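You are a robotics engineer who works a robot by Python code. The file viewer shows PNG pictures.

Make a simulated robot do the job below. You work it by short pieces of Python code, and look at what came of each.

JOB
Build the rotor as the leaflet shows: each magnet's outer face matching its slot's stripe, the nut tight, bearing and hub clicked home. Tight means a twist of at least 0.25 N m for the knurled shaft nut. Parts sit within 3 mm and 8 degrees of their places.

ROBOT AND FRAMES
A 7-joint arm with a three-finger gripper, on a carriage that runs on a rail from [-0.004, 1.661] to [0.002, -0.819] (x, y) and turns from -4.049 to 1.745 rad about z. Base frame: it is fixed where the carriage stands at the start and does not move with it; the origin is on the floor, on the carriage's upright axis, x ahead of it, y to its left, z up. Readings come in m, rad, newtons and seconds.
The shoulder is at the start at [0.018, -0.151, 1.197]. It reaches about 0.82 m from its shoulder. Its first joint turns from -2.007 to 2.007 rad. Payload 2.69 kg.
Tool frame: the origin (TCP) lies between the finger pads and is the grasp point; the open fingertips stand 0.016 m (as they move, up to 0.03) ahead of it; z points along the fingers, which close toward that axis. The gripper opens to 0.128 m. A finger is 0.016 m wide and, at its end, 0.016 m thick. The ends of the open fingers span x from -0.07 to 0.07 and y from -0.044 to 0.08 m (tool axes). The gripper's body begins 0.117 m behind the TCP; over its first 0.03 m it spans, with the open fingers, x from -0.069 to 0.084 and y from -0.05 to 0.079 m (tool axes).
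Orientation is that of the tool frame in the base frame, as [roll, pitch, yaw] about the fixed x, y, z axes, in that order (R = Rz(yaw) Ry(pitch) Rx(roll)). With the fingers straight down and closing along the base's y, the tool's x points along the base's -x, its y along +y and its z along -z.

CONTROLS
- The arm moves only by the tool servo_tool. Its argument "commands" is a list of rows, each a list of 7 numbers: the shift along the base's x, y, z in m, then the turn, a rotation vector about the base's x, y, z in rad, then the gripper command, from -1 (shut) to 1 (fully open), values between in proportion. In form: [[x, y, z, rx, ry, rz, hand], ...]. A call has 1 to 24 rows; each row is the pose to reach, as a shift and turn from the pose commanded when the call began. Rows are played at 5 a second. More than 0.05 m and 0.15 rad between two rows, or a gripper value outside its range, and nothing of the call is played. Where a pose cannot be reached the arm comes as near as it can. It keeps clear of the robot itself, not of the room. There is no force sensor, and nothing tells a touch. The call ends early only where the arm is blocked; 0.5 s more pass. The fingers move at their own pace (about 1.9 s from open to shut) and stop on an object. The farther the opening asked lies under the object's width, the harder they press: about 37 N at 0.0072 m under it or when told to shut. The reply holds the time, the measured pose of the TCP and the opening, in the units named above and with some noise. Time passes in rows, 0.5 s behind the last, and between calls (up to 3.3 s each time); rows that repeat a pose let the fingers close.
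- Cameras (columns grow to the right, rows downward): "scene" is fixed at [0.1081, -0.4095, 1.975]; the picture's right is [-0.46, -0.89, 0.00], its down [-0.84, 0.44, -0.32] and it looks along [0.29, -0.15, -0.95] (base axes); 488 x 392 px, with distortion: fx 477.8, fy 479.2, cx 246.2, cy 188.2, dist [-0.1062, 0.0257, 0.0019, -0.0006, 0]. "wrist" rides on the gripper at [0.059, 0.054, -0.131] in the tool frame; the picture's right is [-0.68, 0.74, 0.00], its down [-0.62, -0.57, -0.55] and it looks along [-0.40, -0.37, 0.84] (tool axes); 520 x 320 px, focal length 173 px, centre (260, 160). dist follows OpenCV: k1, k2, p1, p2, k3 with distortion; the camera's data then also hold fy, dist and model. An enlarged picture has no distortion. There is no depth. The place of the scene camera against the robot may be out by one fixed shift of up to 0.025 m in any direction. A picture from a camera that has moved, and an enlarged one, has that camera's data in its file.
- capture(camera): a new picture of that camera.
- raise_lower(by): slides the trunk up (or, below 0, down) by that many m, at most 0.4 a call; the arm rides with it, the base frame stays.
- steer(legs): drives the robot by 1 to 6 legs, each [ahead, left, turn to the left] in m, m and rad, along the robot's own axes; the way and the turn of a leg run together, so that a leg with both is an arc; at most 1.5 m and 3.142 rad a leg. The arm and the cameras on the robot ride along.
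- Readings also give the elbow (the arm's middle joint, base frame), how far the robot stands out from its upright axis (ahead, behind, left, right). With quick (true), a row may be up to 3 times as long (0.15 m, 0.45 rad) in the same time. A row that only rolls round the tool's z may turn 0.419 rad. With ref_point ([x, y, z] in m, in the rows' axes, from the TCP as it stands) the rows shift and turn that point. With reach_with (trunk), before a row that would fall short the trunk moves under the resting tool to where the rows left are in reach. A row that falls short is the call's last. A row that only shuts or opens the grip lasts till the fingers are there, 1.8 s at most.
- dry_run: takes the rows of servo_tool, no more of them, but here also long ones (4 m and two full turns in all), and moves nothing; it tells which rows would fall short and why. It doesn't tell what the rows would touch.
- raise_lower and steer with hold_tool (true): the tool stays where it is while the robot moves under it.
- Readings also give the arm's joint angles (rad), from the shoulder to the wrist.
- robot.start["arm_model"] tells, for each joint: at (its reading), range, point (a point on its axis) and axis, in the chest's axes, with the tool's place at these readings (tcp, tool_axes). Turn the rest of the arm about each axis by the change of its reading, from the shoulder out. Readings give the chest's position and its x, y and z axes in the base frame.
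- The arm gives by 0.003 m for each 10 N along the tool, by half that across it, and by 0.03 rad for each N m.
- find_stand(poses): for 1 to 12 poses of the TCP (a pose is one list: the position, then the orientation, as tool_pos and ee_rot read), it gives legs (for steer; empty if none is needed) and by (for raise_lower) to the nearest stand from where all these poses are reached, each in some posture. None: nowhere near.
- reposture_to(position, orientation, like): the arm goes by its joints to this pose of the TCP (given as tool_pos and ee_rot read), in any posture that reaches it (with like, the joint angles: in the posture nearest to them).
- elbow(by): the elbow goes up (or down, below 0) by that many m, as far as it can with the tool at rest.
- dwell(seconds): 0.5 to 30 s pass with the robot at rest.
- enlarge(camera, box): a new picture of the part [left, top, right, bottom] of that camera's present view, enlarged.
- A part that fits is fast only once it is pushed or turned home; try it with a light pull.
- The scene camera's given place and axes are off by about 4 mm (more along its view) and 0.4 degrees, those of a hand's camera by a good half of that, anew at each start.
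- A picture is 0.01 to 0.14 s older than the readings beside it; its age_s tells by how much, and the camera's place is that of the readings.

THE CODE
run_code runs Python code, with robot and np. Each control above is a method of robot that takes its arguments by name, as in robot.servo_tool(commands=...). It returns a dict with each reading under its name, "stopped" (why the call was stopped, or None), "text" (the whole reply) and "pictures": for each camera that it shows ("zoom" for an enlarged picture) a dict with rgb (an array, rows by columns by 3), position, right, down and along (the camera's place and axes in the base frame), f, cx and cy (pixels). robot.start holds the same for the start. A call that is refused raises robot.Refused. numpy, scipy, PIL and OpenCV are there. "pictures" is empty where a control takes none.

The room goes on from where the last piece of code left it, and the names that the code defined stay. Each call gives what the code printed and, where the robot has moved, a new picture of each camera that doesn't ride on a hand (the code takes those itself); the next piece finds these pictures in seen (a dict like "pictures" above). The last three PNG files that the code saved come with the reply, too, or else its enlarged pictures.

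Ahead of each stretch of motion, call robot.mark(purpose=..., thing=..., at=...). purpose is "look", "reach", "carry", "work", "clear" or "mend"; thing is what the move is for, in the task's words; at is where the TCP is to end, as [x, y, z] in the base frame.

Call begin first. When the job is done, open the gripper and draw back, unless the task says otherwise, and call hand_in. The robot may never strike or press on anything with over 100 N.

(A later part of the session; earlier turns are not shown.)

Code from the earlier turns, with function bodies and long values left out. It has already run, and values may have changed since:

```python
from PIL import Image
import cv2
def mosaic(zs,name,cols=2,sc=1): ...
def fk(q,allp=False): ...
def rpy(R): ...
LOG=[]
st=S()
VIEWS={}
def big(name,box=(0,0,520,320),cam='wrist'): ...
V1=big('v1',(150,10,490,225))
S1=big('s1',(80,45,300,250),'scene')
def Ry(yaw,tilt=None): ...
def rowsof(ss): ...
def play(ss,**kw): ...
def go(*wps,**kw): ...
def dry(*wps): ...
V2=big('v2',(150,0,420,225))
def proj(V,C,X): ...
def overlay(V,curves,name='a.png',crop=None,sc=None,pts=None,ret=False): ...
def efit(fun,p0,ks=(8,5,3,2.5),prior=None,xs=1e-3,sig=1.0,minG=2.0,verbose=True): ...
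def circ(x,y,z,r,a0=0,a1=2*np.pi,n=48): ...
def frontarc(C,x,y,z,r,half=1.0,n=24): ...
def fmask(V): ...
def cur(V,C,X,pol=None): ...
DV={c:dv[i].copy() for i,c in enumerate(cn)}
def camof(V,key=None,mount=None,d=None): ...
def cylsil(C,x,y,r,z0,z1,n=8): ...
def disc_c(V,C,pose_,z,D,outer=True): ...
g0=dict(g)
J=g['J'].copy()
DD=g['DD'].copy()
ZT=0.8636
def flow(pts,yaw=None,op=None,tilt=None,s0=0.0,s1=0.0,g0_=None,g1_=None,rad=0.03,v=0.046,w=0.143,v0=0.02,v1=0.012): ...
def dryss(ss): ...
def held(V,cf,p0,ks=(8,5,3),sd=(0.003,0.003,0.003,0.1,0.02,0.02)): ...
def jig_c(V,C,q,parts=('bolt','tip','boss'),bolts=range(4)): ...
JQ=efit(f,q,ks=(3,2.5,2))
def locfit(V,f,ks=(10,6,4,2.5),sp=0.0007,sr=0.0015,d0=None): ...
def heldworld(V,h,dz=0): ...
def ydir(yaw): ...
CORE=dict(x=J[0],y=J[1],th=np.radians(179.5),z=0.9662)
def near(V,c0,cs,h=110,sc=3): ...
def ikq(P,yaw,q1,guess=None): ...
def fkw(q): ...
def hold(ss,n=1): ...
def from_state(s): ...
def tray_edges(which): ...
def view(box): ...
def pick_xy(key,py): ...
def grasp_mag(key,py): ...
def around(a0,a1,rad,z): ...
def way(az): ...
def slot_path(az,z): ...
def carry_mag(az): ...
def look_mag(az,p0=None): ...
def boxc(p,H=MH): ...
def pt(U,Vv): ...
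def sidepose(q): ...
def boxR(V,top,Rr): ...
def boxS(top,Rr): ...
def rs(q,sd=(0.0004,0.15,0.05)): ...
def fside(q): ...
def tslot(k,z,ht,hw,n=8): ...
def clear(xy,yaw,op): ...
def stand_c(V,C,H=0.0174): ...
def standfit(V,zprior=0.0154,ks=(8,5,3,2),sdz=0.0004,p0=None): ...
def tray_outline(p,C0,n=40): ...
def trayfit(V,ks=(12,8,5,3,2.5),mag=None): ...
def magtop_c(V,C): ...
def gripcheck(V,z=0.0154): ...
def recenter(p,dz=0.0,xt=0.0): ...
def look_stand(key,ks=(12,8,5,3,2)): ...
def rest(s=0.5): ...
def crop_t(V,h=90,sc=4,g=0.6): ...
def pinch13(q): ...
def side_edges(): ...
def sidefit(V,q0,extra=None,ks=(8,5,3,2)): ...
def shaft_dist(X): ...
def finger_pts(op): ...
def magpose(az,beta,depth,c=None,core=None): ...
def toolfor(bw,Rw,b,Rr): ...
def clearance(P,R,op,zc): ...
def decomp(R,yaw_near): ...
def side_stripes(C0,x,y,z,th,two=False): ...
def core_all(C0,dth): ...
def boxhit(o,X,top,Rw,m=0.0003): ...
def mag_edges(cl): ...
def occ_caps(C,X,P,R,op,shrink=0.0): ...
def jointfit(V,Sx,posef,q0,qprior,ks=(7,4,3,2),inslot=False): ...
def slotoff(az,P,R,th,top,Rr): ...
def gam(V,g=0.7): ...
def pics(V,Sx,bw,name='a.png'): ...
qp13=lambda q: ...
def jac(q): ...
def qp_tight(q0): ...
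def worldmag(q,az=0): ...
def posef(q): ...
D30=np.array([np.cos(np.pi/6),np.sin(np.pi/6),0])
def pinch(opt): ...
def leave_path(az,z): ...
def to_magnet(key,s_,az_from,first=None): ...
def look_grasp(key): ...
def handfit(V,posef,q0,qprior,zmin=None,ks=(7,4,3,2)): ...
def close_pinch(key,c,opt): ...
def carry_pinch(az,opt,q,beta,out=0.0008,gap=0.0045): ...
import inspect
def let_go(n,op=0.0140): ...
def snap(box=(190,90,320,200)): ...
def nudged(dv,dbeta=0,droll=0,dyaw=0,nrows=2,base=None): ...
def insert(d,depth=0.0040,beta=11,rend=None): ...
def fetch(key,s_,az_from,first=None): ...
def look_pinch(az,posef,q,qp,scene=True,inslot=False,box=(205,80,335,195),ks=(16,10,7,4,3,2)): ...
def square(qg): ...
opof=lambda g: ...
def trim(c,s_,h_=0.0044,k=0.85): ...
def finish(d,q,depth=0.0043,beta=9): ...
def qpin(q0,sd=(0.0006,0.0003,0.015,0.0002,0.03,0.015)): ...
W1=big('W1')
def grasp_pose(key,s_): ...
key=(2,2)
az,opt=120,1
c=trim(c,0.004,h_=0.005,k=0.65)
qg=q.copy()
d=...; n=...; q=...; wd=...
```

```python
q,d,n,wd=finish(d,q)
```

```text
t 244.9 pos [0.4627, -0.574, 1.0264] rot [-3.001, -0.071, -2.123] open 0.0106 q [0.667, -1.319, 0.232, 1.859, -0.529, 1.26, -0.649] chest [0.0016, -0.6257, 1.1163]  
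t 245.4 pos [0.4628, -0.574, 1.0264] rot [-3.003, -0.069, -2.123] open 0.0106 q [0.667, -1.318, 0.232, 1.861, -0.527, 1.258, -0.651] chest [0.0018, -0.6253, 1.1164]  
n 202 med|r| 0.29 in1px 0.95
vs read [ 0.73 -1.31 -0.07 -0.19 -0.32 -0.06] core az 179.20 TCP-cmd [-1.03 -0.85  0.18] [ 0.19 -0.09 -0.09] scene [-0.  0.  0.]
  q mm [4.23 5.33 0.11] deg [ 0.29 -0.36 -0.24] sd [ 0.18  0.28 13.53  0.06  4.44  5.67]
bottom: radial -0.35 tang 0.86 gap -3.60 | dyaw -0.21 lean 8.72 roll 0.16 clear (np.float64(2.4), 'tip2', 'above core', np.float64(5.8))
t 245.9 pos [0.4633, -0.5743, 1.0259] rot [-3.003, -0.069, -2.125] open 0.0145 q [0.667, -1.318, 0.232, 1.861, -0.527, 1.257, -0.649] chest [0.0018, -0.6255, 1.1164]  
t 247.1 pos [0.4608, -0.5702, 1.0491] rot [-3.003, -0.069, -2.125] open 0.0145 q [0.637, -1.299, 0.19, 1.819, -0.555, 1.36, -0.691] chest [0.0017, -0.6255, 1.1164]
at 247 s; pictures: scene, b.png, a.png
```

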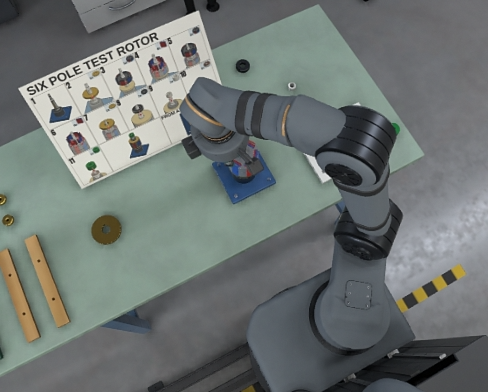

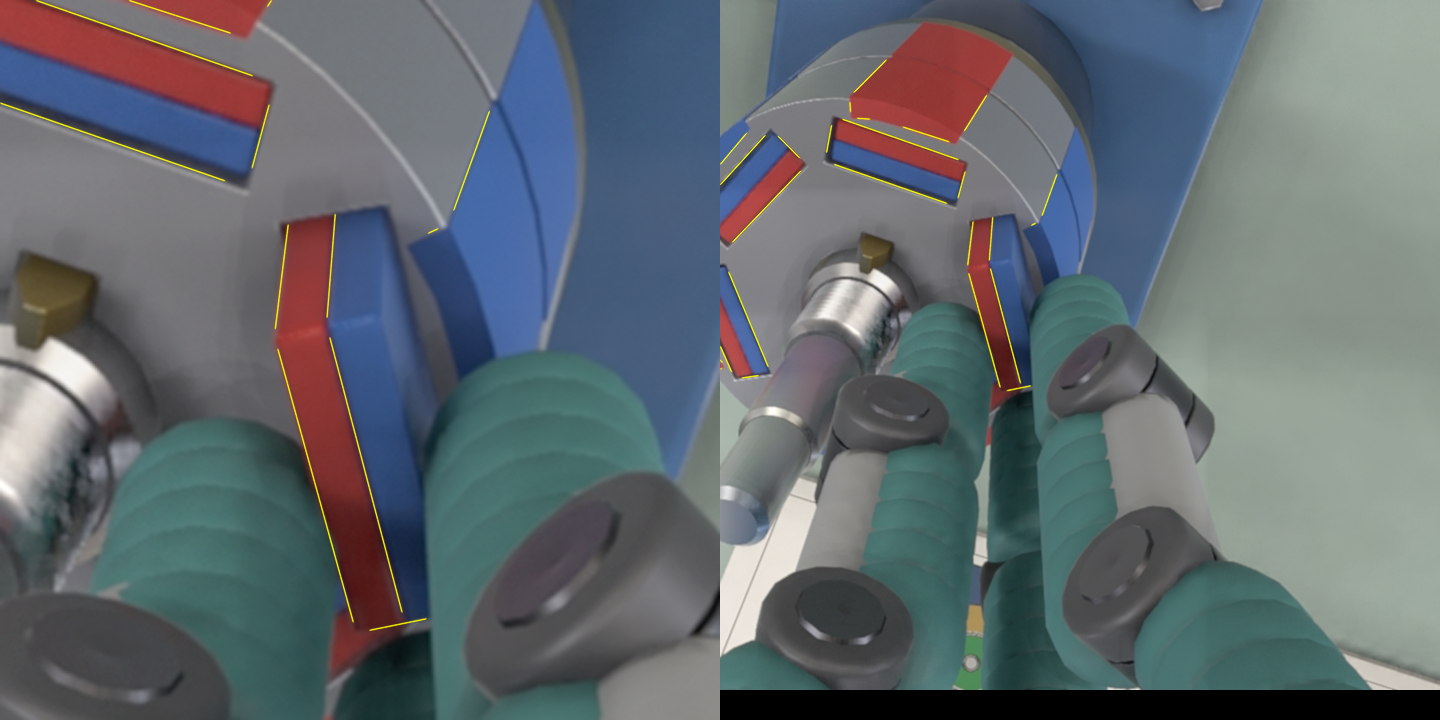

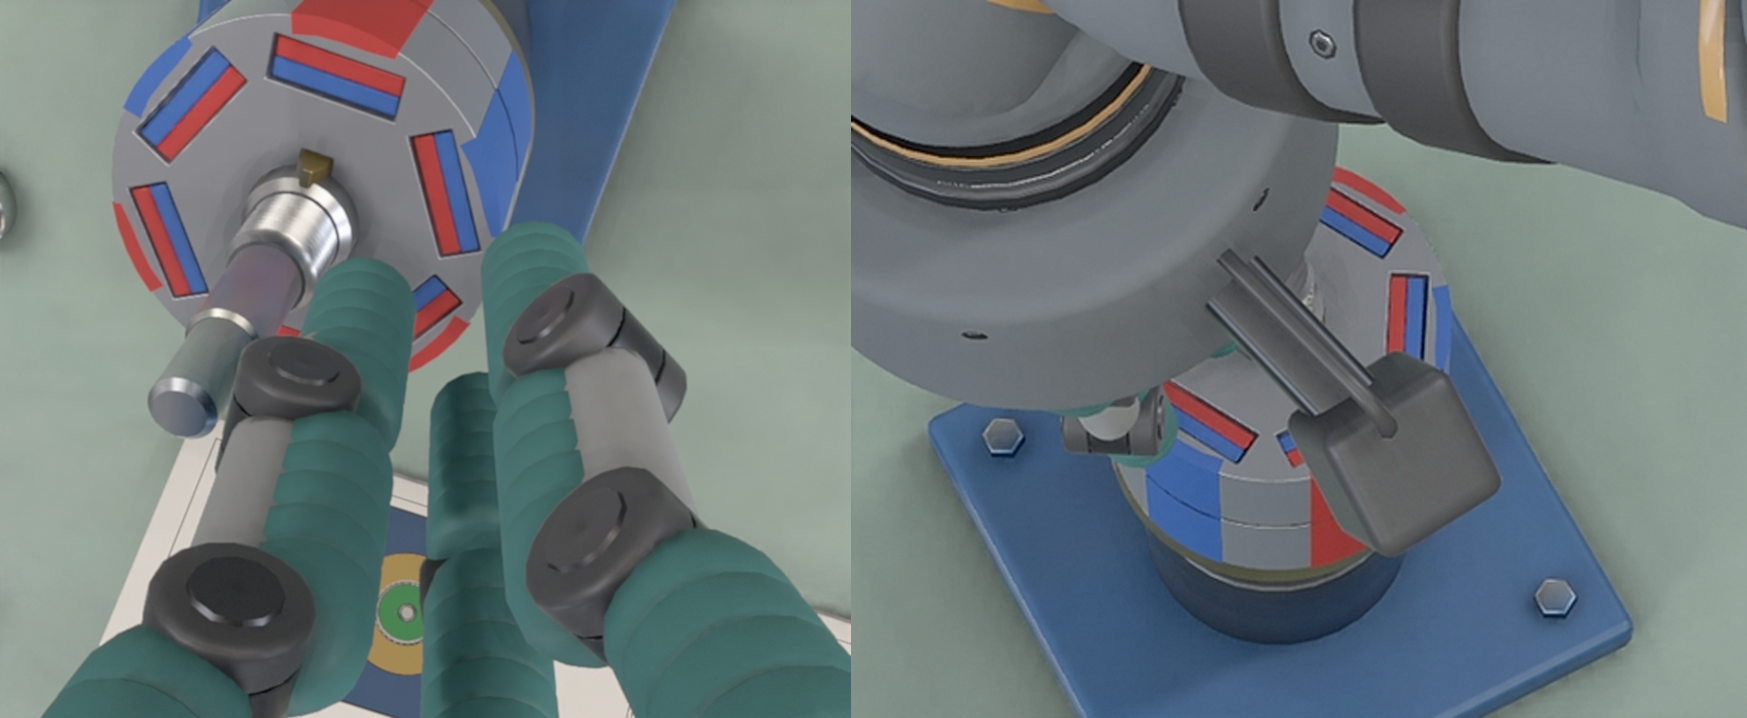

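```python
CORE['th']=np.radians(179.2)
print({k:v for k,v in LOG[-1].items() if k!='text'})
print(robot.start['arm_model'])
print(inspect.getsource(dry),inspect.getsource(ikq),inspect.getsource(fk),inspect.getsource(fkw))
d2=np.array(g0['d2'][:2]);print(g0)
for Y in (150,90,0):
    ss=flow([[*(J+0.09*ydir(110)),1.06],[*d2,0.98],[*d2,0.892]],yaw=Y,tilt=[0,0,0],op=0.088)
    print(Y,robot.dry_run(commands=rowsof(ss[::2]+[ss[-1]]))['text'])
```

```text
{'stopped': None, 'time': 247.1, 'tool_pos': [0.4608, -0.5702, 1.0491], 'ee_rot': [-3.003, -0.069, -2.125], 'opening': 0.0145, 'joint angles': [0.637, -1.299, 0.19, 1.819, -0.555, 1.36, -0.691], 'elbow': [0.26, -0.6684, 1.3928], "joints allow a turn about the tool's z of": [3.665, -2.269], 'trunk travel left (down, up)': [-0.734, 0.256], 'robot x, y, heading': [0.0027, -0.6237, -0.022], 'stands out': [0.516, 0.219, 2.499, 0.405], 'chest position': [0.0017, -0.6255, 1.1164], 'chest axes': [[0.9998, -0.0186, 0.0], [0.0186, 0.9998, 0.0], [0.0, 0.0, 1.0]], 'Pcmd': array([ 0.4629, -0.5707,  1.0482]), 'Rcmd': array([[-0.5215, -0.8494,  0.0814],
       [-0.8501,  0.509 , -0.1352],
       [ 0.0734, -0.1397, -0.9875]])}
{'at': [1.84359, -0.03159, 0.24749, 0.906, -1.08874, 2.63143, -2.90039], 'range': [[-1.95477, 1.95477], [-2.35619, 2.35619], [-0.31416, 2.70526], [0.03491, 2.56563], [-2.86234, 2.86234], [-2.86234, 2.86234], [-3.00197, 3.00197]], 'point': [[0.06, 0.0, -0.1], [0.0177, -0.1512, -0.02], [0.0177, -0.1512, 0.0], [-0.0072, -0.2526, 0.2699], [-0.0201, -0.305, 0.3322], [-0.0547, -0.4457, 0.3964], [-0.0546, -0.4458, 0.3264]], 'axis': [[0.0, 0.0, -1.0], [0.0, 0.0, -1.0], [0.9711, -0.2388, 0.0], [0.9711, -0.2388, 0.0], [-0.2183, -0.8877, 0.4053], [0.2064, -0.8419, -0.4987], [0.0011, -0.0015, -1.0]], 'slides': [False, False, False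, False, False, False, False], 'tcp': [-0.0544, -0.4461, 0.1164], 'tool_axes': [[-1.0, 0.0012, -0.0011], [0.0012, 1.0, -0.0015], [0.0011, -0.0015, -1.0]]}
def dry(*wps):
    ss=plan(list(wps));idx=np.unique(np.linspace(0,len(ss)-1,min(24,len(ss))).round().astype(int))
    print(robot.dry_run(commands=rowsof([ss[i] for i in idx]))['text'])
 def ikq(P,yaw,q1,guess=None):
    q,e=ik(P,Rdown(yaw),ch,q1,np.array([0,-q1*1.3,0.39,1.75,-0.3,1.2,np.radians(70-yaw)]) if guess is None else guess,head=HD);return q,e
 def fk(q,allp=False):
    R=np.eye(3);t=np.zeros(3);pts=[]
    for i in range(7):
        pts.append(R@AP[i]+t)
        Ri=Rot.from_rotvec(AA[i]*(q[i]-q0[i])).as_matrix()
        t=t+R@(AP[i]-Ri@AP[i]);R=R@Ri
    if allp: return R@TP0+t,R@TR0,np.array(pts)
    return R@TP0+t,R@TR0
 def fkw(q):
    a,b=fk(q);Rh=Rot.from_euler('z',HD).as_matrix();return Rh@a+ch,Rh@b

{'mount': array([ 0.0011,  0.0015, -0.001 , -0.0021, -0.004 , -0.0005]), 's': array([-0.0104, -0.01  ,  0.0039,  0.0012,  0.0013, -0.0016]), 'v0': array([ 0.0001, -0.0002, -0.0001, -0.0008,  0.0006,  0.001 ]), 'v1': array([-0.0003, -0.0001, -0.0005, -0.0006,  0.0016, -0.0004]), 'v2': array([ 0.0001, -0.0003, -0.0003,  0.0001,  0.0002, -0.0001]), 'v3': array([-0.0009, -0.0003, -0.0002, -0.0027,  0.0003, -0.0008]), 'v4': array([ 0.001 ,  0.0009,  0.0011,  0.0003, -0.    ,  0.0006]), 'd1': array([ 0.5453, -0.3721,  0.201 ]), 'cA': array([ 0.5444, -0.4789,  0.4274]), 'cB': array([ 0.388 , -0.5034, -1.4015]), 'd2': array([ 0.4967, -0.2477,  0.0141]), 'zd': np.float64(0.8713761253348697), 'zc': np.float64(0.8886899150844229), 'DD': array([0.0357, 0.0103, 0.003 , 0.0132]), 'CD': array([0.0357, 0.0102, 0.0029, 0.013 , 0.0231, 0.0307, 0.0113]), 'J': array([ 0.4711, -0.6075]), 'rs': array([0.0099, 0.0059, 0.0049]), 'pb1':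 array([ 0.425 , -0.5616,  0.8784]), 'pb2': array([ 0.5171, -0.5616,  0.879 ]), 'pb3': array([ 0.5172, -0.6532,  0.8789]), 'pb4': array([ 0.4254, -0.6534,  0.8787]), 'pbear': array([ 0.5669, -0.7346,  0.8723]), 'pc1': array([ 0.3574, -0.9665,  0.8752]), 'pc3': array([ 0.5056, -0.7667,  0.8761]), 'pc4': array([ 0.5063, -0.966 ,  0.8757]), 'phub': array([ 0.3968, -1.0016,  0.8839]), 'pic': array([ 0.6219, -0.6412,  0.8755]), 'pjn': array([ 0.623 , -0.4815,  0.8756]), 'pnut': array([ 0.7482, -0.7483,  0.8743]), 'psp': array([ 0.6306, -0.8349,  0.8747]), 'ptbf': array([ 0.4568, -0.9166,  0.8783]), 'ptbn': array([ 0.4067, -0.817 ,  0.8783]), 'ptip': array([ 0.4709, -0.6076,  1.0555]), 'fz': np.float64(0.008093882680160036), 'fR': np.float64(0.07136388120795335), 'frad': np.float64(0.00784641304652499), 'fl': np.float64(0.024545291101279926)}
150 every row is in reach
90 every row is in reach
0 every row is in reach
at 247 s; pictures: scene
```

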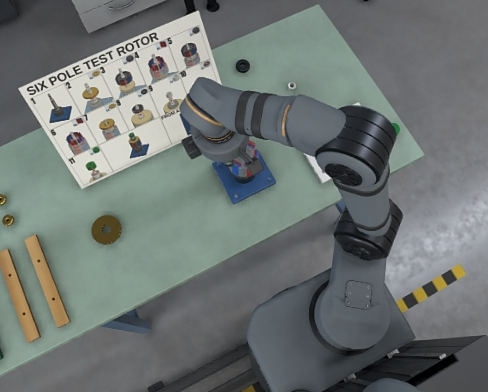

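```python
G=np.r_[d2,0.8925]
robot.mark(purpose='reach',thing='second brass disc',at=G.tolist())
ss=flow([[*(J+0.09*ydir(110)),1.062],[*d2,0.985],G],yaw=60,tilt=[0,0,0],op=0.088,s0=0.03,s1=0.04,g0_=0.05,g1_=0.12,v0=0.012,v1=0.004,rad=0.05,v=0.042)
cl=[float(clearance(s_[:3],Ry(s_[3],s_[5:8]),opof(s_[4]),CORE['z'])[0]) for s_ in ss];print(len(ss),cl);assert min(cl)>8
dryss(ss);play(ss);rest()
V=view((190,85,335,205))
hd=held(V,lambda C:disc_c(V,C,(0,0,0),0,DD),[0,0,0.0211,np.radians(st.yaw+90-0.8),0,0],ks=(20,12,8,5,3),sd=(0.003,0.003,0.003,0.1,0.005,0.005))
overlay(gam(V),held.cs,'a.png')
```

```text
15 [25.31, 56.13, 82.18, 105.64, 131.0, 157.3, 185.47, 214.51, 245.17, 267.82, 286.37, 295.37, 293.89, 294.05, 294.47]
t 250.6 pos [0.4975, -0.2483, 0.8906] rot [-3.139, -0.002, 2.618] open 0.0875 q [0.084, -1.056, 0.993, 1.052, -0.361, 1.293, 1.119] chest [0.0023, -0.6259, 1.1195]  
t 251.1 pos [0.4973, -0.2484, 0.8903] rot [-3.141, -0.001, 2.618] open 0.0875 q [0.086, -1.059, 0.993, 1.052, -0.36, 1.29, 1.121] chest [0.0023, -0.626, 1.1195]  
n 112 med|r| 0.18 in1px 0.91
held xyz mm [ 0.37  1.74 19.89] theta,tilts deg [149.58   0.28  -0.07] sd [0.05 0.06 0.15 8.46 2.79 2.85]
a.png crop [0, 0, 870, 720] sc 1.528
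at 251 s; pictures: scene, a.png
```

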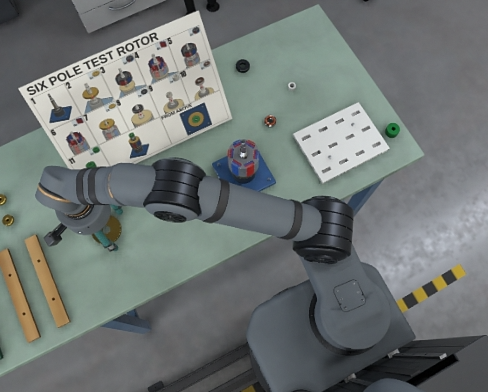

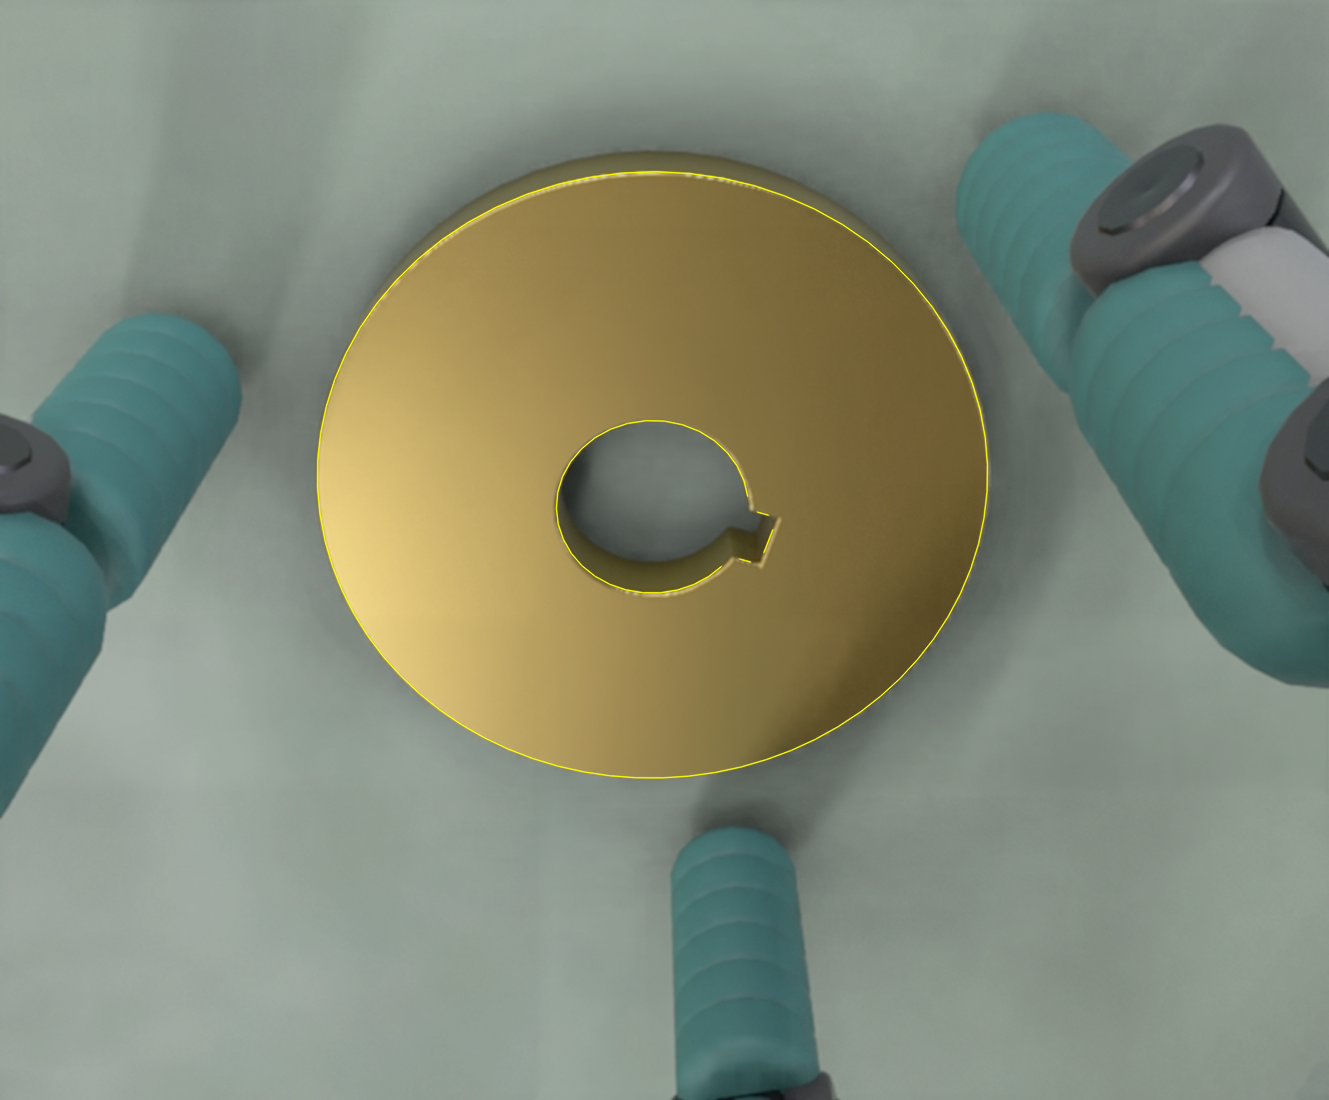

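```python
go(dict(d=0.7*st.R@np.r_[hd[:2],0]+[0,0,0.0003],op=0.081),dict(op=0.060))
V=view((215,100,305,185))
hd=held(V,lambda C:disc_c(V,C,(0,0,0),0,DD),[0,0,0.0207,hd[3],0,0],ks=(14,8,5,3),sd=(0.003,0.003,0.003,0.1,0.01,0.01))
overlay(gam(V),held.cs,'a.png')
yawF=90+np.degrees(hd[3])
pts=[st.P+[0,0,0.07],[*(J+0.12*ydir(86)),1.108],[*J,1.112],[*J,1.092]]
ss=flow(pts,yaw=yawF,s0=0.025,s1=0.008,v0=0.006,v1=0.008,rad=0.025,v=0.04);print(len(ss),yawF);dryss(ss)
for s_ in ss: print((s_[:3]-np.r_[J,0]).round(4),round(s_[3],1))
```

```text
t 251.9 pos [0.4981, -0.2462, 0.8922] rot [-3.141, -0.002, 2.618] open 0.0716 q [0.075, -1.047, 0.995, 1.044, -0.361, 1.299, 1.115] chest [0.0022, -0.626, 1.1195]  
n 97 med|r| 0.19 in1px 0.97
held xyz mm [-0.32 -0.34 21.19] theta,tilts deg [149.26   0.27  -0.27] sd [0.06 0.07 0.18 8.92 3.26 3.79]
a.png crop [0, 0, 539, 510] sc 2.157
24 239.2642617544325
[0.026  0.3609 0.9077] 60.0
[0.026  0.3609 0.9306] 65.2
[0.0259 0.3593 0.9508] 73.3
[0.0252 0.3492 0.9682] 81.5
[0.024  0.3327 0.9798] 89.6
[0.0227 0.3153 0.9903] 97.8
[0.0214 0.298  1.0007] 106.0
[0.0202 0.2806 1.0112] 114.1
[0.0189 0.2632 1.0216] 122.3
[0.0176 0.2459 1.0321] 130.4
[0.0163 0.2285 1.0425] 138.6
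[0.0151 0.2111 1.053 ] 146.8
[0.0138 0.1938 1.0634] 154.9
[0.0125 0.1764 1.0739] 163.1
[0.0113 0.1591 1.0843] 171.2
[0.01   0.1417 1.0948] 179.4
[0.0087 0.1234 1.1035] 187.6
[0.0073 0.1038 1.1081] 195.7
[0.0058 0.0835 1.1092] 203.9
[0.0044 0.0633 1.1099] 212.0
[0.003  0.043  1.1106] 220.2
[0.0016 0.0228 1.1112] 228.4
[0.0003 0.0038 1.1058] 236.5
[0.    0.    1.092] 239.3
at 252 s; pictures: scene, a.png
```

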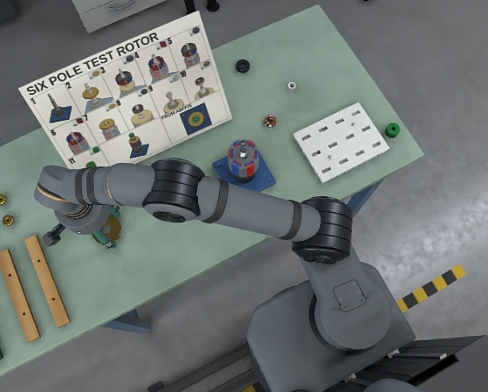

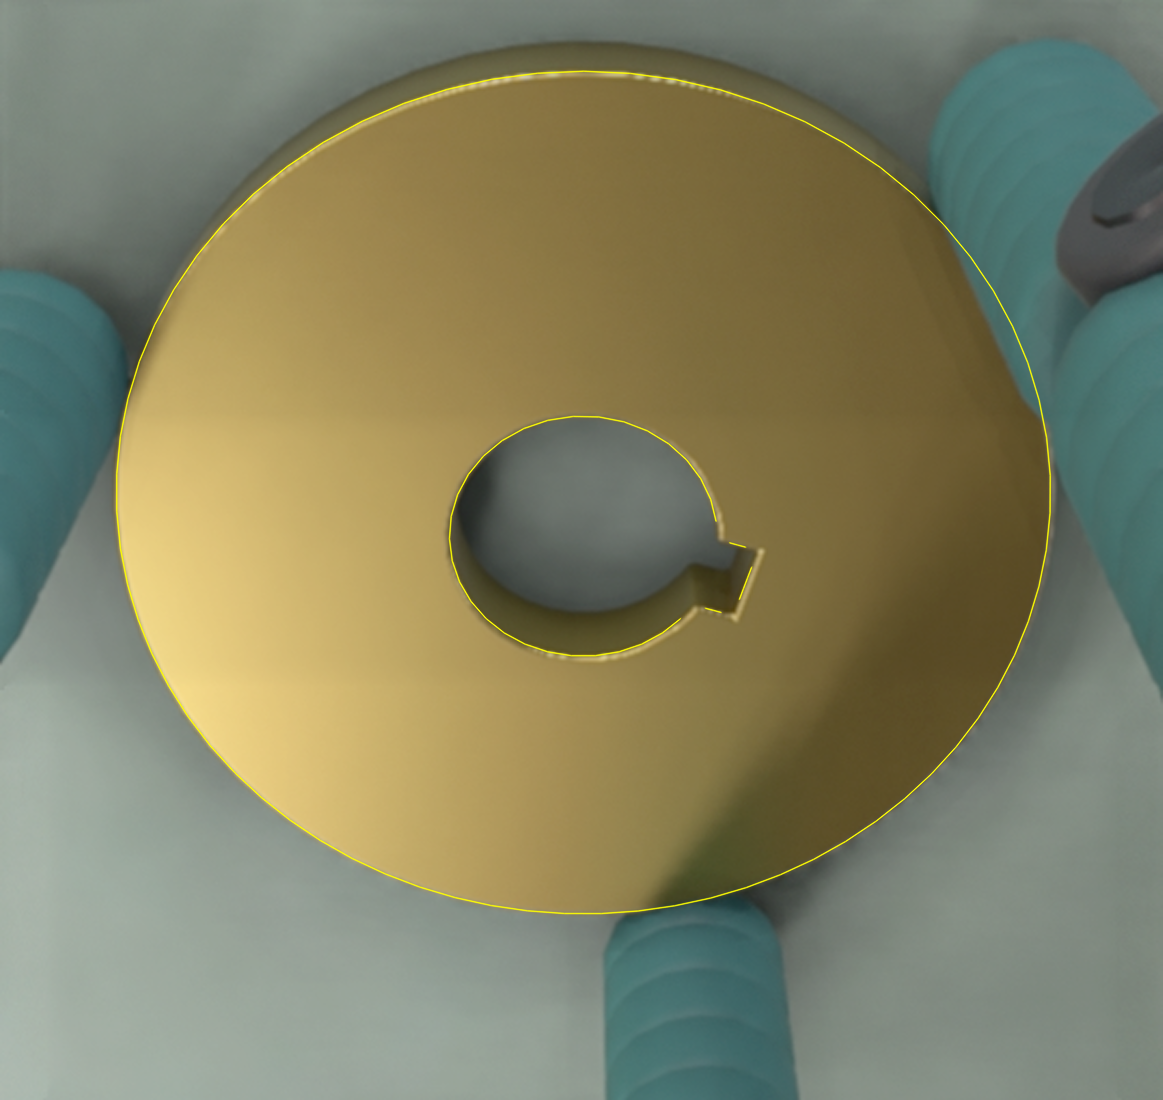

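```python
robot.mark(purpose='carry',thing='second brass disc',at=[*J,1.020])
r=play(ss);assert np.hypot(*(np.array(r['tool_pos'][:2])-J))<0.004 and 0.069<r['opening']<0.073
V=view((215,100,305,185))
hd2=held(V,lambda C:disc_c(V,C,(0,0,0),0,DD),hd,ks=(8,5,3),sd=(0.003,0.003,0.003,0.1,0.02,0.02))
assert np.abs(hd2[:3]-hd[:3]).max()<0.001
go(dict(P=[*J,1.058],n=3),dict(P=[*J,1.047],n=2));rest()
V=view((170,70,350,215))
hd=held(V,lambda C:disc_c(V,C,(0,0,0),0,DD),hd2,ks=(6,4,3))
e=locfit(V,lambda C:jig_c(V,C,JQ,('bolt','tip'),bolts=(2,3)),ks=(14,10,6,4,2.5))
overlay(gam(V),held.cs+locfit.cs,'a.png');heldworld(V,hd,-0.0078);
```

```text
t 257.4 pos [0.4694, -0.6059, 1.0937] rot [3.138, -0.001, -0.533] open 0.0716 q [0.677, -1.1, 0.15, 1.665, -0.471, 1.583, -2.672] chest [0.0013, -0.626, 1.1167]  
n 99 med|r| 0.24 in1px 0.90
held xyz mm [-0.36 -0.41 21.08] theta,tilts deg [149.05  -0.12  -0.18] sd [0.07 0.07 0.19 7.65 3.49 4.13]
t 258.7 pos [0.471, -0.6079, 1.0471] rot [3.138, -0.001, -0.535] open 0.0716 q [0.717, -1.143, 0.201, 1.796, -0.384, 1.353, -2.581] chest [0.0013, -0.6258, 1.1167]  
t 259.2 pos [0.4708, -0.6081, 1.0473] rot [3.138, -0.001, -0.535] open 0.0716 q [0.717, -1.143, 0.201, 1.796, -0.386, 1.353, -2.581] chest [0.0011, -0.6259, 1.1167]  
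n 93 med|r| 0.26 in1px 0.86
held xyz mm [-0.39 -0.37 21.06] theta,tilts deg [149.03  -0.06   0.01] sd [0.07 0.08 0.2  7.88 3.59 4.1 ]
n 68 med|r| 0.29 in1px 0.90
vs readings [ 0.54  0.46 -0.39  0.06  0.91 -0.22] sd [0.07 0.22 0.39] TCP-cmd mm [-0.56 -0.35  0.42] deg [-0.18  0.07  0.09]
a.png crop [0, 0, 1080, 870] sc 1.264
part at [ 0.4703 -0.6074  1.0186] off axis mm [-0.75  0.07] az -179.68 up [0.0016 0.0042 1.    ]
at 259 s; pictures: scene, a.png
```

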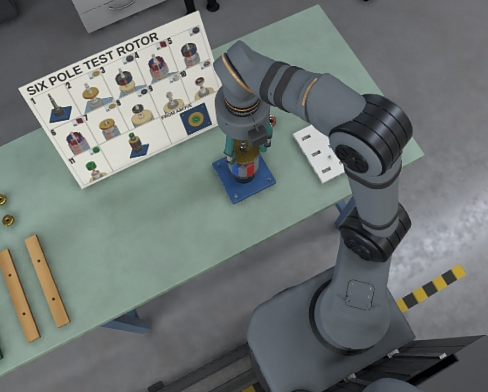

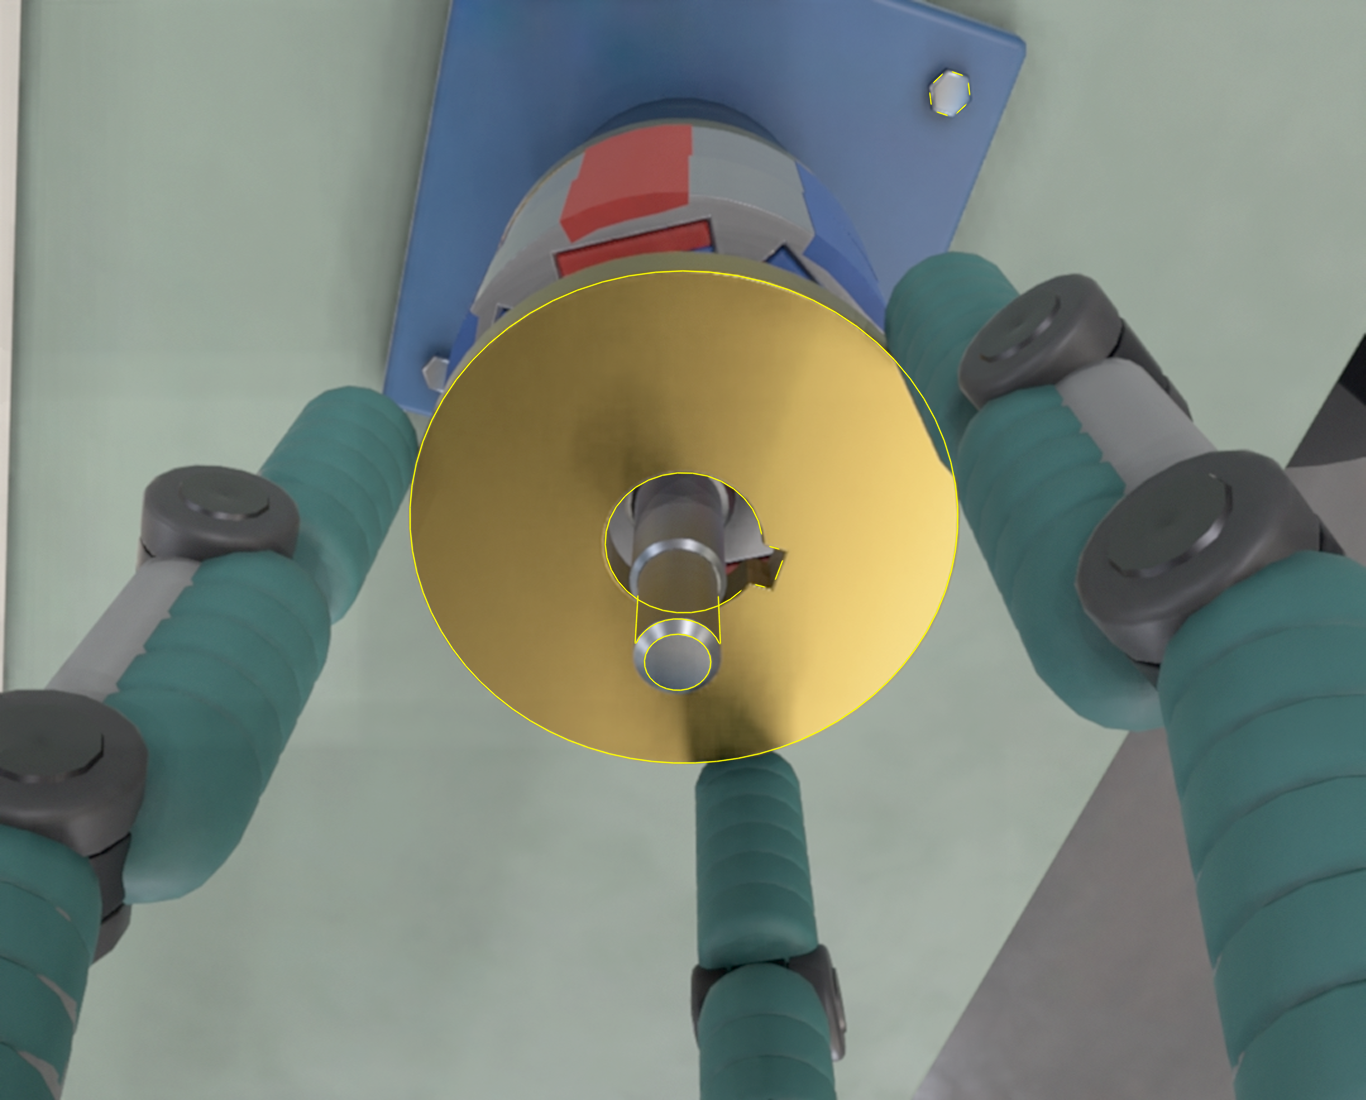

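```python
r=go(dict(d=[0.0006,0,-0.006],n=1,yaw=st.yaw-0.3),dict(d=[0,0,-0.012],n=2),dict(d=[0,0,-0.0093],n=4));print((np.array(r['tool_pos'])-st.P)*1e3)
V=view((170,70,350,215))
h2=held(V,lambda C:disc_c(V,C,(0,0,0),0,DD),hd,ks=(10,6,4,3))
e=locfit(V,lambda C:jig_c(V,C,JQ,('bolt','tip'),bolts=(2,3)),ks=(14,10,6,4,2.5))
overlay(gam(V),held.cs+locfit.cs,'a.png');heldworld(V,h2,0);
```

```text
t 260.9 pos [0.4719, -0.6085, 1.0201] rot [3.14, -0.001, -0.542] open 0.0716 q [0.737, -1.162, 0.243, 1.861, -0.34, 1.223, -2.525] chest [0.0011, -0.6259, 1.1167]  
[ 0.2491 -1.0018  0.4   ]
n 87 med|r| 0.33 in1px 0.90
held xyz mm [-0.39 -0.36 21.04] theta,tilts deg [149.19  -0.02   0.08] sd [ 0.07  0.07  0.19 10.39  3.8   4.29]
n 61 med|r| 0.33 in1px 0.87
vs readings [ 0.08 -0.01  0.12 -1.05  1.36 -0.08] sd [0.08 0.22 0.34] TCP-cmd mm [-0.29 -0.57  0.46] deg [-0.17  0.03 -0.04]
a.png crop [0, 0, 1080, 870] sc 1.264
part at [ 0.4712 -0.6076  0.9991] off axis mm [ 0.15 -0.12] az 179.74 up [-0.0004  0.0041  1.    ]
at 261 s; pictures: scene, a.png
```

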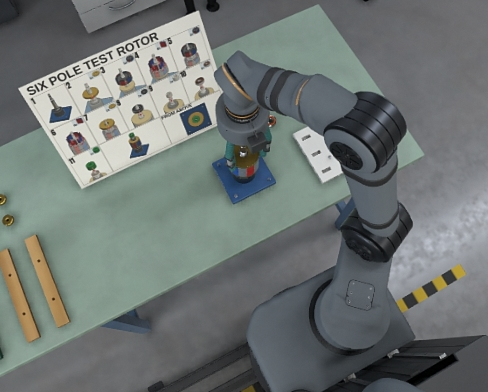

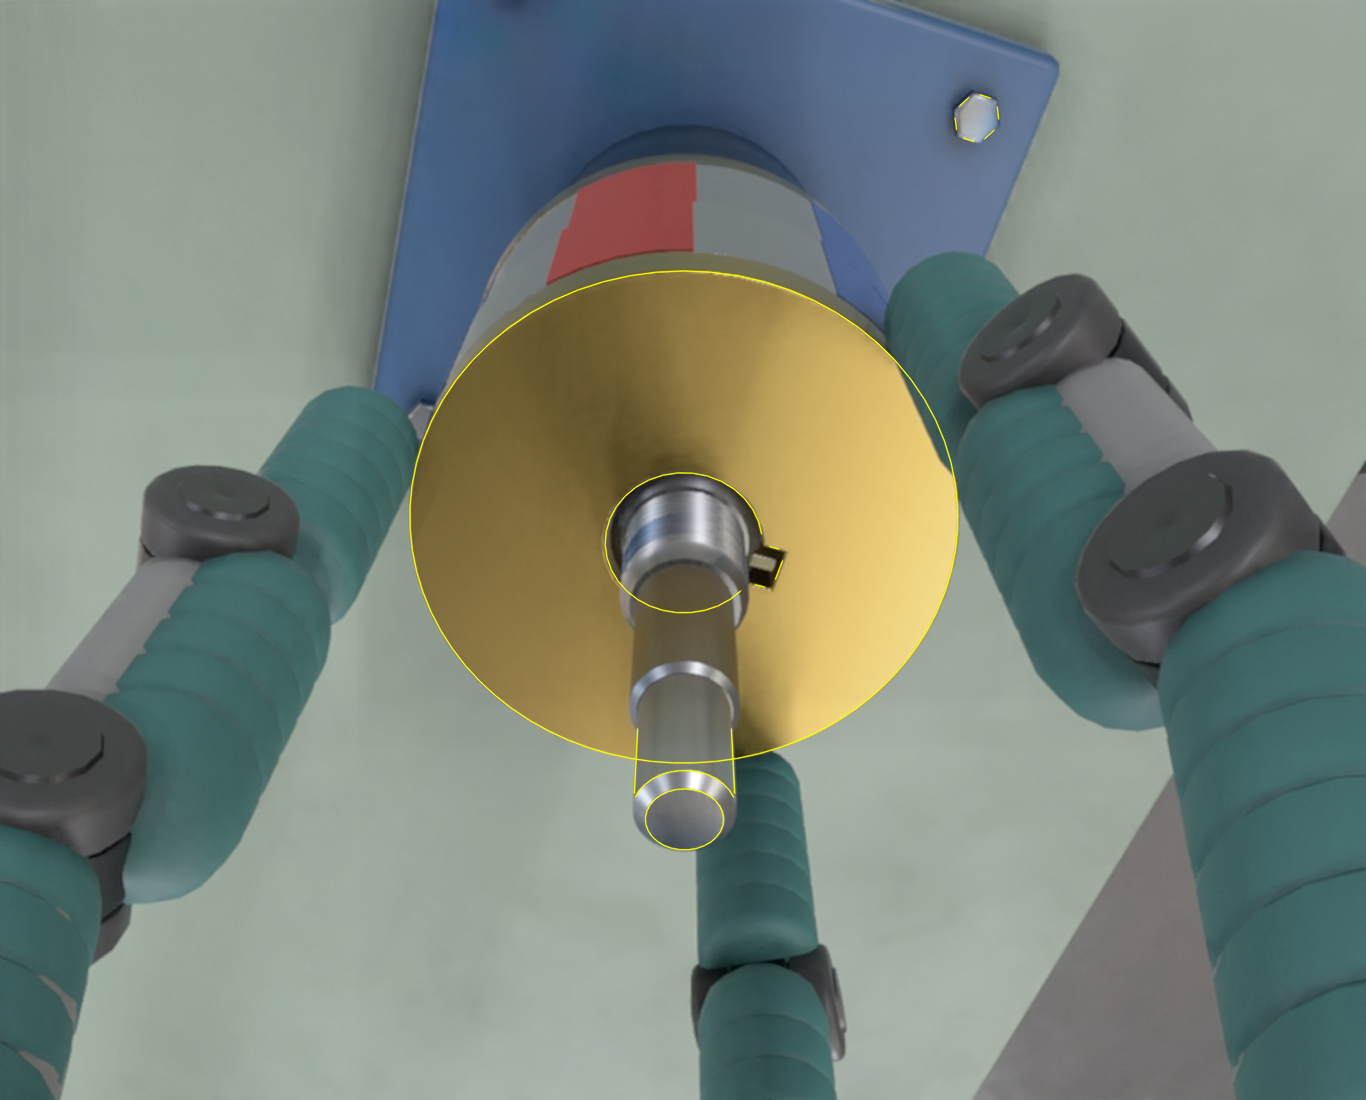

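```python
W2=big('W2');DV['W2']=DV[V['name']]
S2=big('S2',(215,45,420,150),'scene')
print(list(VIEWS)[:40])
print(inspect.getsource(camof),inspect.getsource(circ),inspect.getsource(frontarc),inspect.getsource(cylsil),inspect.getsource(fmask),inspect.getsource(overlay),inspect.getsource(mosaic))
PS=dict(nut=g0['pnut'],sp=g0['psp'],bear=g0['pbear'],hub=g0['phub'])
def cam_(V): return camof(V,d=DV['s']) if V['cam']=='scene' else camof(V)
rows_=[]
for k,p_ in PS.items():
    ims=[]
    for VV in (V1,V2,W1,W2,S2):
        C=cam_(VV);uv=proj(VV,C,p_)[0];dist=np.linalg.norm(p_-C[0]);hh=int(VV['f']*0.032/max(abs((p_-C[0])@C[1][:,2]),0.05)) if C[1].shape==(3,3) else 100
        try:
            im=near(gam(VV),uv,[],h=hh,sc=150/hh);im=cv2.resize(im,(300,300))
        except Exception as ex: im=np.zeros((300,300,3),np.uint8)
        ims.append(im)
    rows_.append(np.hstack(ims))
Image.fromarray(np.vstack(rows_)).save('a.png')
```

```text
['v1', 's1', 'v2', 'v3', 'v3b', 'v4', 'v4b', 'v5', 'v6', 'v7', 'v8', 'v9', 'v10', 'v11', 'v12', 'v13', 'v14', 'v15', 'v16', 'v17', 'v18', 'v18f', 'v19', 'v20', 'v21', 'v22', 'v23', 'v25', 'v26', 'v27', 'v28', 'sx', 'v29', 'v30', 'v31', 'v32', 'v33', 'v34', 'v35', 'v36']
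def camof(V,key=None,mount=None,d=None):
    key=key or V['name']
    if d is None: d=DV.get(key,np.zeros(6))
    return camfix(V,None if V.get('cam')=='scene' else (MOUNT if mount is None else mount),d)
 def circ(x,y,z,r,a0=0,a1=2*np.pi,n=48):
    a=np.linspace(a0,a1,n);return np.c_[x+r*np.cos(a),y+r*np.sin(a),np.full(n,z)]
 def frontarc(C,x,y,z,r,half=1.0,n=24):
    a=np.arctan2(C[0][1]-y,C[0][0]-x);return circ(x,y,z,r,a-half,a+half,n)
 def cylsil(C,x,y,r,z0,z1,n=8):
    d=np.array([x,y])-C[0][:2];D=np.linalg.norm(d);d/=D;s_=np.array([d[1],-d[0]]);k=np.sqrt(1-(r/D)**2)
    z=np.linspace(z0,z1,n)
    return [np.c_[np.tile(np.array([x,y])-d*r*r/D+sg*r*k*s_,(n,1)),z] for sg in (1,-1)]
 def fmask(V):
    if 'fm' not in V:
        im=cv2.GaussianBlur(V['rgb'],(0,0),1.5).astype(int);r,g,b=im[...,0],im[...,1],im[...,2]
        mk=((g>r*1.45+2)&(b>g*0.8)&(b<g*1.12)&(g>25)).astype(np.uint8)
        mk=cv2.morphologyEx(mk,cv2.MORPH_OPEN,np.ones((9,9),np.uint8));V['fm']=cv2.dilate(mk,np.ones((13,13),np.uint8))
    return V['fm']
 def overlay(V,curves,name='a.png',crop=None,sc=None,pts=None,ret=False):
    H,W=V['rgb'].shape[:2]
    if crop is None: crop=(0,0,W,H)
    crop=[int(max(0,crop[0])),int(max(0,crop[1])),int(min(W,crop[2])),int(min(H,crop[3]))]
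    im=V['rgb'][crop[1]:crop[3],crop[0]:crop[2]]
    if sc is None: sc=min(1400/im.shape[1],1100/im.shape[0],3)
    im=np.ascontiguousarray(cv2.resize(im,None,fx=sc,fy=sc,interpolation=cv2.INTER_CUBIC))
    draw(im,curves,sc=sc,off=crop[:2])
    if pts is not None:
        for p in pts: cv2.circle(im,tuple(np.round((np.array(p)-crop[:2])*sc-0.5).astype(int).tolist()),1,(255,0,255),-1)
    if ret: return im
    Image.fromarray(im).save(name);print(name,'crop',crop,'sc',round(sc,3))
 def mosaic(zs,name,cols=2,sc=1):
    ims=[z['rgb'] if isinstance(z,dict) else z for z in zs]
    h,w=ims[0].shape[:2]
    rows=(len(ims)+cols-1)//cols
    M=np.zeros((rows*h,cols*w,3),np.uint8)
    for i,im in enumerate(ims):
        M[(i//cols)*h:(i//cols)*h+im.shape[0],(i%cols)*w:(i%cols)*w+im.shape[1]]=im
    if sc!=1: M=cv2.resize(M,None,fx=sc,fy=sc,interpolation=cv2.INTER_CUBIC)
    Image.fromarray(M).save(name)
at 261 s; pictures: a.png
```

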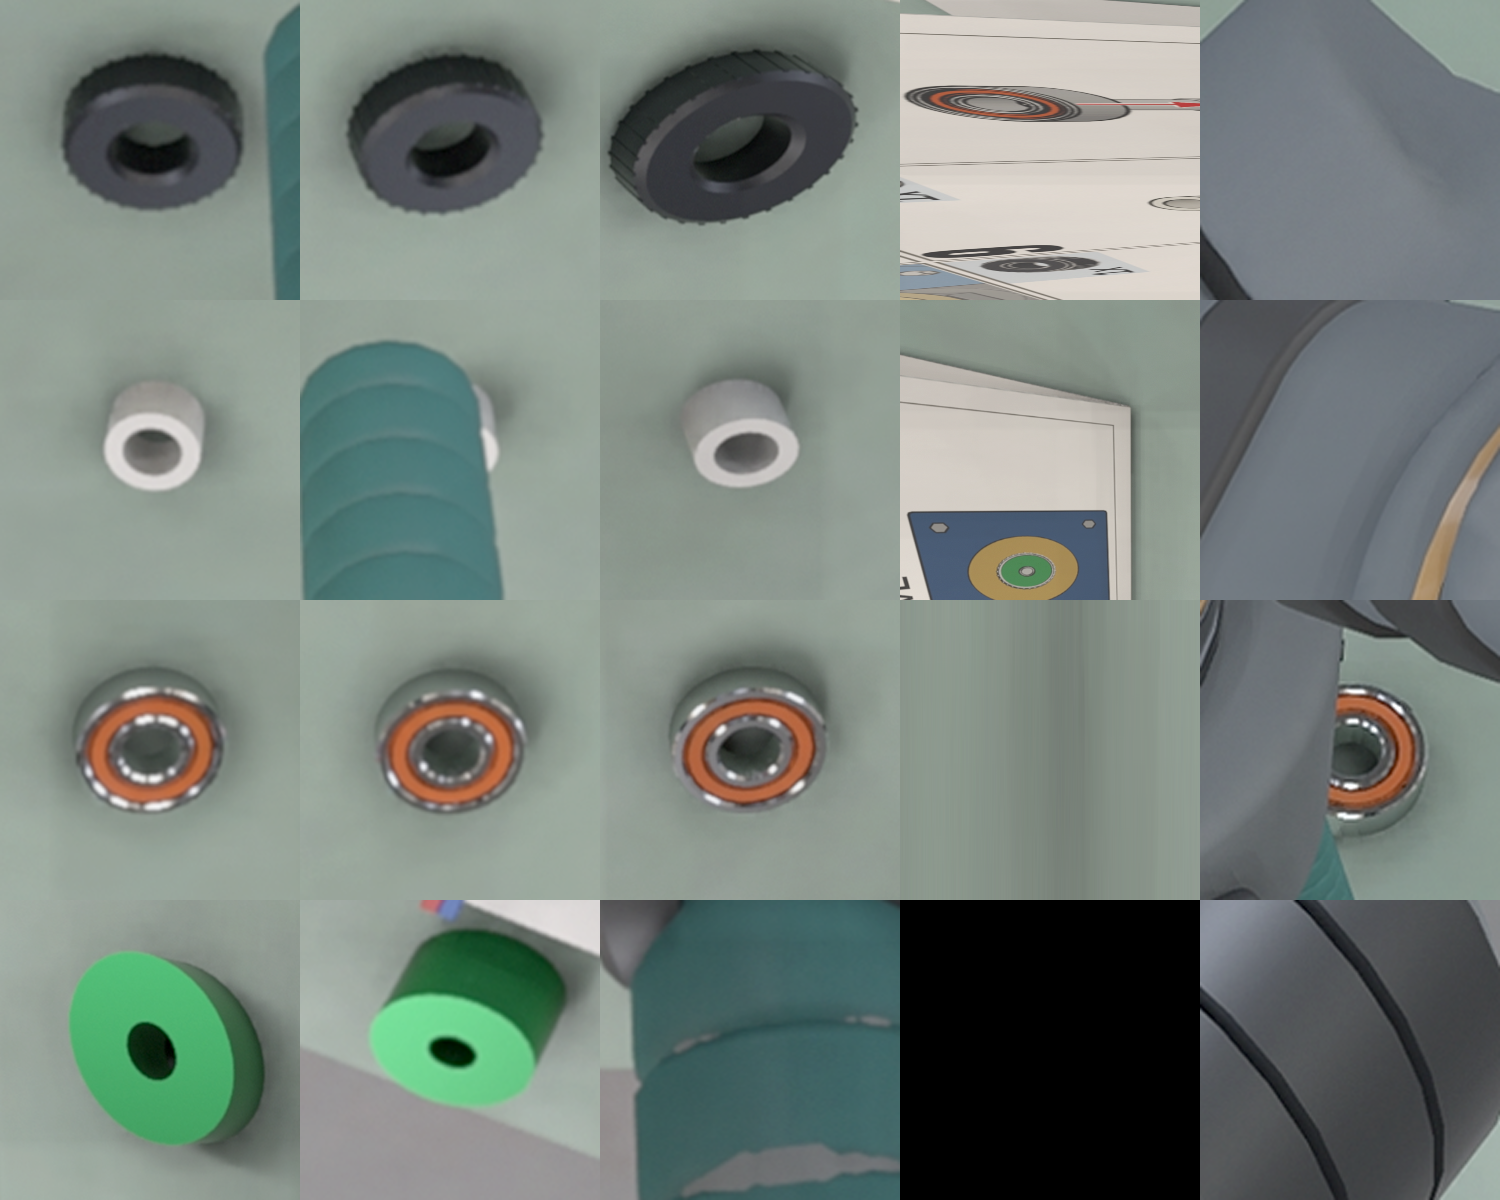

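```python
def backarc(C,x,y,z,r,half=1.0,n=24):
    a=np.arctan2(C[0][1]-y,C[0][0]-x)+np.pi;return circ(x,y,z,r,a-half,a+half,n)
def nut_c(V,C,x,y,z,D,top_only=False):
    R_,Hn,rc,ri=D  # outer radius, height, chamfer circle of bore, bore
    o=[cur(V,C,backarc(C,x,y,z-0.001,R_,1.3,30)),cur(V,C,circ(x,y,z,rc,n=40))]
    if not top_only: o+=[cur(V,C,frontarc(C,x,y,z-Hn+0.001,R_,1.3,30)),cur(V,C,backarc(C,x,y,z-Hn+0.0008,ri,0.6,10))]
    return o
def sp_c(V,C,x,y,z,D):
    R_,Hn,ri=D;return [cur(V,C,circ(x,y,z,R_,n=40)),cur(V,C,circ(x,y,z,ri,n=30)),cur(V,C,frontarc(C,x,y,z-Hn,R_,1.1,16))]
def bear_c(V,C,x,y,z,D):
    R_,Hn,s1,s2=D;return [cur(V,C,circ(x,y,z-0.0004,s1,n=40)),cur(V,C,circ(x,y,z-0.0004,s2,n=40)),cur(V,C,backarc(C,x,y,z-0.0006,R_,1.2,24)),cur(V,C,frontarc(C,x,y,z-Hn+0.0006,R_,1.1,24))]
FIT={};rows_=[]
for k,cf,Vs,p0 in [('nut',nut_c,(V1,V2,W1,S1),[0.7482,-0.7483,0.0185,0.010,0.0093,0.0082]),('sp',sp_c,(V1,W1,S1),[0.6306,-0.8349,0.010,0.012,0.0062]),('bear',bear_c,(V1,V2,W1,S1),[0.5669,-0.7346,0.016,0.010,0.0095,0.013]),('hub',sp_c,(V1,V2,S1),[0.3968,-1.0016,0.017,0.020,0.005])]:
    def f(p): 
        return [c for i,VV in enumerate(Vs) for c in cf(VV,cam_(VV),p[0]+p[len(p0)+2*i],p[1]+p[len(p0)+2*i+1],ZT+p[3],p[2:len(p0)])]
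    p=efit(f,np.r_[p0,np.zeros(2*len(Vs))],ks=(8,5,3,2),prior=lambda p:p[len(p0):]/0.0007,minG=1.0);FIT[k]=p[:len(p0)];print(k,(p*1e3).round(2))
    ims=[]
    for VV in Vs:
        C=cam_(VV);p_=np.r_[p[:2],ZT+p[3]/2];uv=proj(VV,C,p_)[0];hh=int(VV['f']*0.028/abs((p_-C[0])@C[1][:,2]))
        ims.append(cv2.resize(near(gam(VV),uv,[c[1] for c in f(p) if c[0] is VV],h=hh,sc=170/hh),(340,340)))
    while len(ims)<4: ims.append(ims[0]*0)
    rows_.append(np.hstack(ims))
Image.fromarray(np.vstack(rows_)).save('a.png')
```

```text
n 435 med|r| 0.29 in1px 0.91
nut [ 748.54 -748.5    19.43    9.36    8.16    8.1     0.67    0.87    0.75   -0.6    -0.89   -0.27   -0.53   -0.  ]
n 258 med|r| 0.13 in1px 0.99
sp [ 629.99 -834.78   10.01   11.76    6.1     0.42    0.05   -0.44    0.01    0.02   -0.06]
n 501 med|r| 0.37 in1px 0.77
bear [ 566.74 -734.62   15.84    9.49    8.85   13.42   -0.01    0.02    0.35   -0.13   -0.27    0.11   -0.08    0.  ]
n 172 med|r| 0.22 in1px 0.92
hub [  396.93 -1002.26    16.92    19.35     4.98    -0.02     0.49     0.02    -0.49     0.       0.  ]
Traceback (most recent call last):
  File "code160", line 20, in <module>
    ims.append(cv2.resize(near(gam(VV),uv,[c[1] for c in f(p) if c[0] is VV],h=hh,sc=170/hh),(340,340)))
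                          ~~~~^^^^^^^^^^^^^^^^^^^^^^^^^^^^^^^^^^^^^^^^^^^^^^^^^^^^^^^^^^^^^^
  File "code42", line 26, in near
    return overlay(V,cs,crop=(c0[0]-h,c0[1]-h,c0[0]+h,c0[1]+h),sc=sc,ret=True)
  File "code18", line 20, in overlay
    im=np.ascontiguousarray(cv2.resize(im,None,fx=sc,fy=sc,interpolation=cv2.INTER_CUBIC))
                            ~~~~~~~~~~^^^^^^^^^^^^^^^^^^^^^^^^^^^^^^^^^^^^^^^^^^^^^^^^^^^
cv2.error: OpenCV(4.12.0) /io/opencv/modules/imgproc/src/resize.cpp:4208: error: (-215:Assertion failed) !ssize.empty() in function 'resize'
at 261 s; pictures: none, as the robot has not moved
```

```python
Image.fromarray(np.vstack(rows_)).save('a.png')
NUT=np.array([0.7484,-0.7485])
Pn=np.r_[NUT,0.8935]
for tl in (0,3,6,9,12,15):
    ss=flow([[*J,1.10],[0.62,-0.72,1.05],[*NUT,0.95],Pn],yaw=220,tilt=[0,-np.radians(tl),0],op=0.055)
    print(tl,robot.dry_run(commands=rowsof(ss[::2]+[ss[-1]]))['text'])
print(robot.find_stand(poses=[list(Pn)+list(rpy(Ry(220)))]))
print(robot.find_stand(poses=[list(Pn)+list(rpy(Ry(220))),[*J,1.03]+list(rpy(Ry(220))),[*J,1.10]+list(rpy(Ry(0)))]))
```

```text
0 would fall short: row 5, 6, 7 (row 5: joint 7 at its end (1 is at the shoulder); short by 0.03 m and 0.017 rad; no clear posture reaches the last pose from here; it does with the tool turned by [0.175, -0.192, 0.0] rad about the base axes; with reach_with the robot looks for a place from which the rows are in reach)
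3 would fall short: row 6 (row 6: joint 7 at its end (1 is at the shoulder); short by 0.012 m and 0.017 rad; the last pose is in reach with the trunk moved by 0.05 m; with reach_with the robot looks for a place from which the rows are in reach)
6 every row is in reach
9 every row is in reach
12 every row is in reach
15 every row is in reach
{'stopped': None, 'text': 'legs: None\nby: None', 'legs': None, 'by': None, 'pictures': {}}
{'stopped': None, 'text': 'legs: None\nby: None', 'legs': None, 'by': None, 'pictures': {}}
at 261 s; pictures: scene, a.png
```

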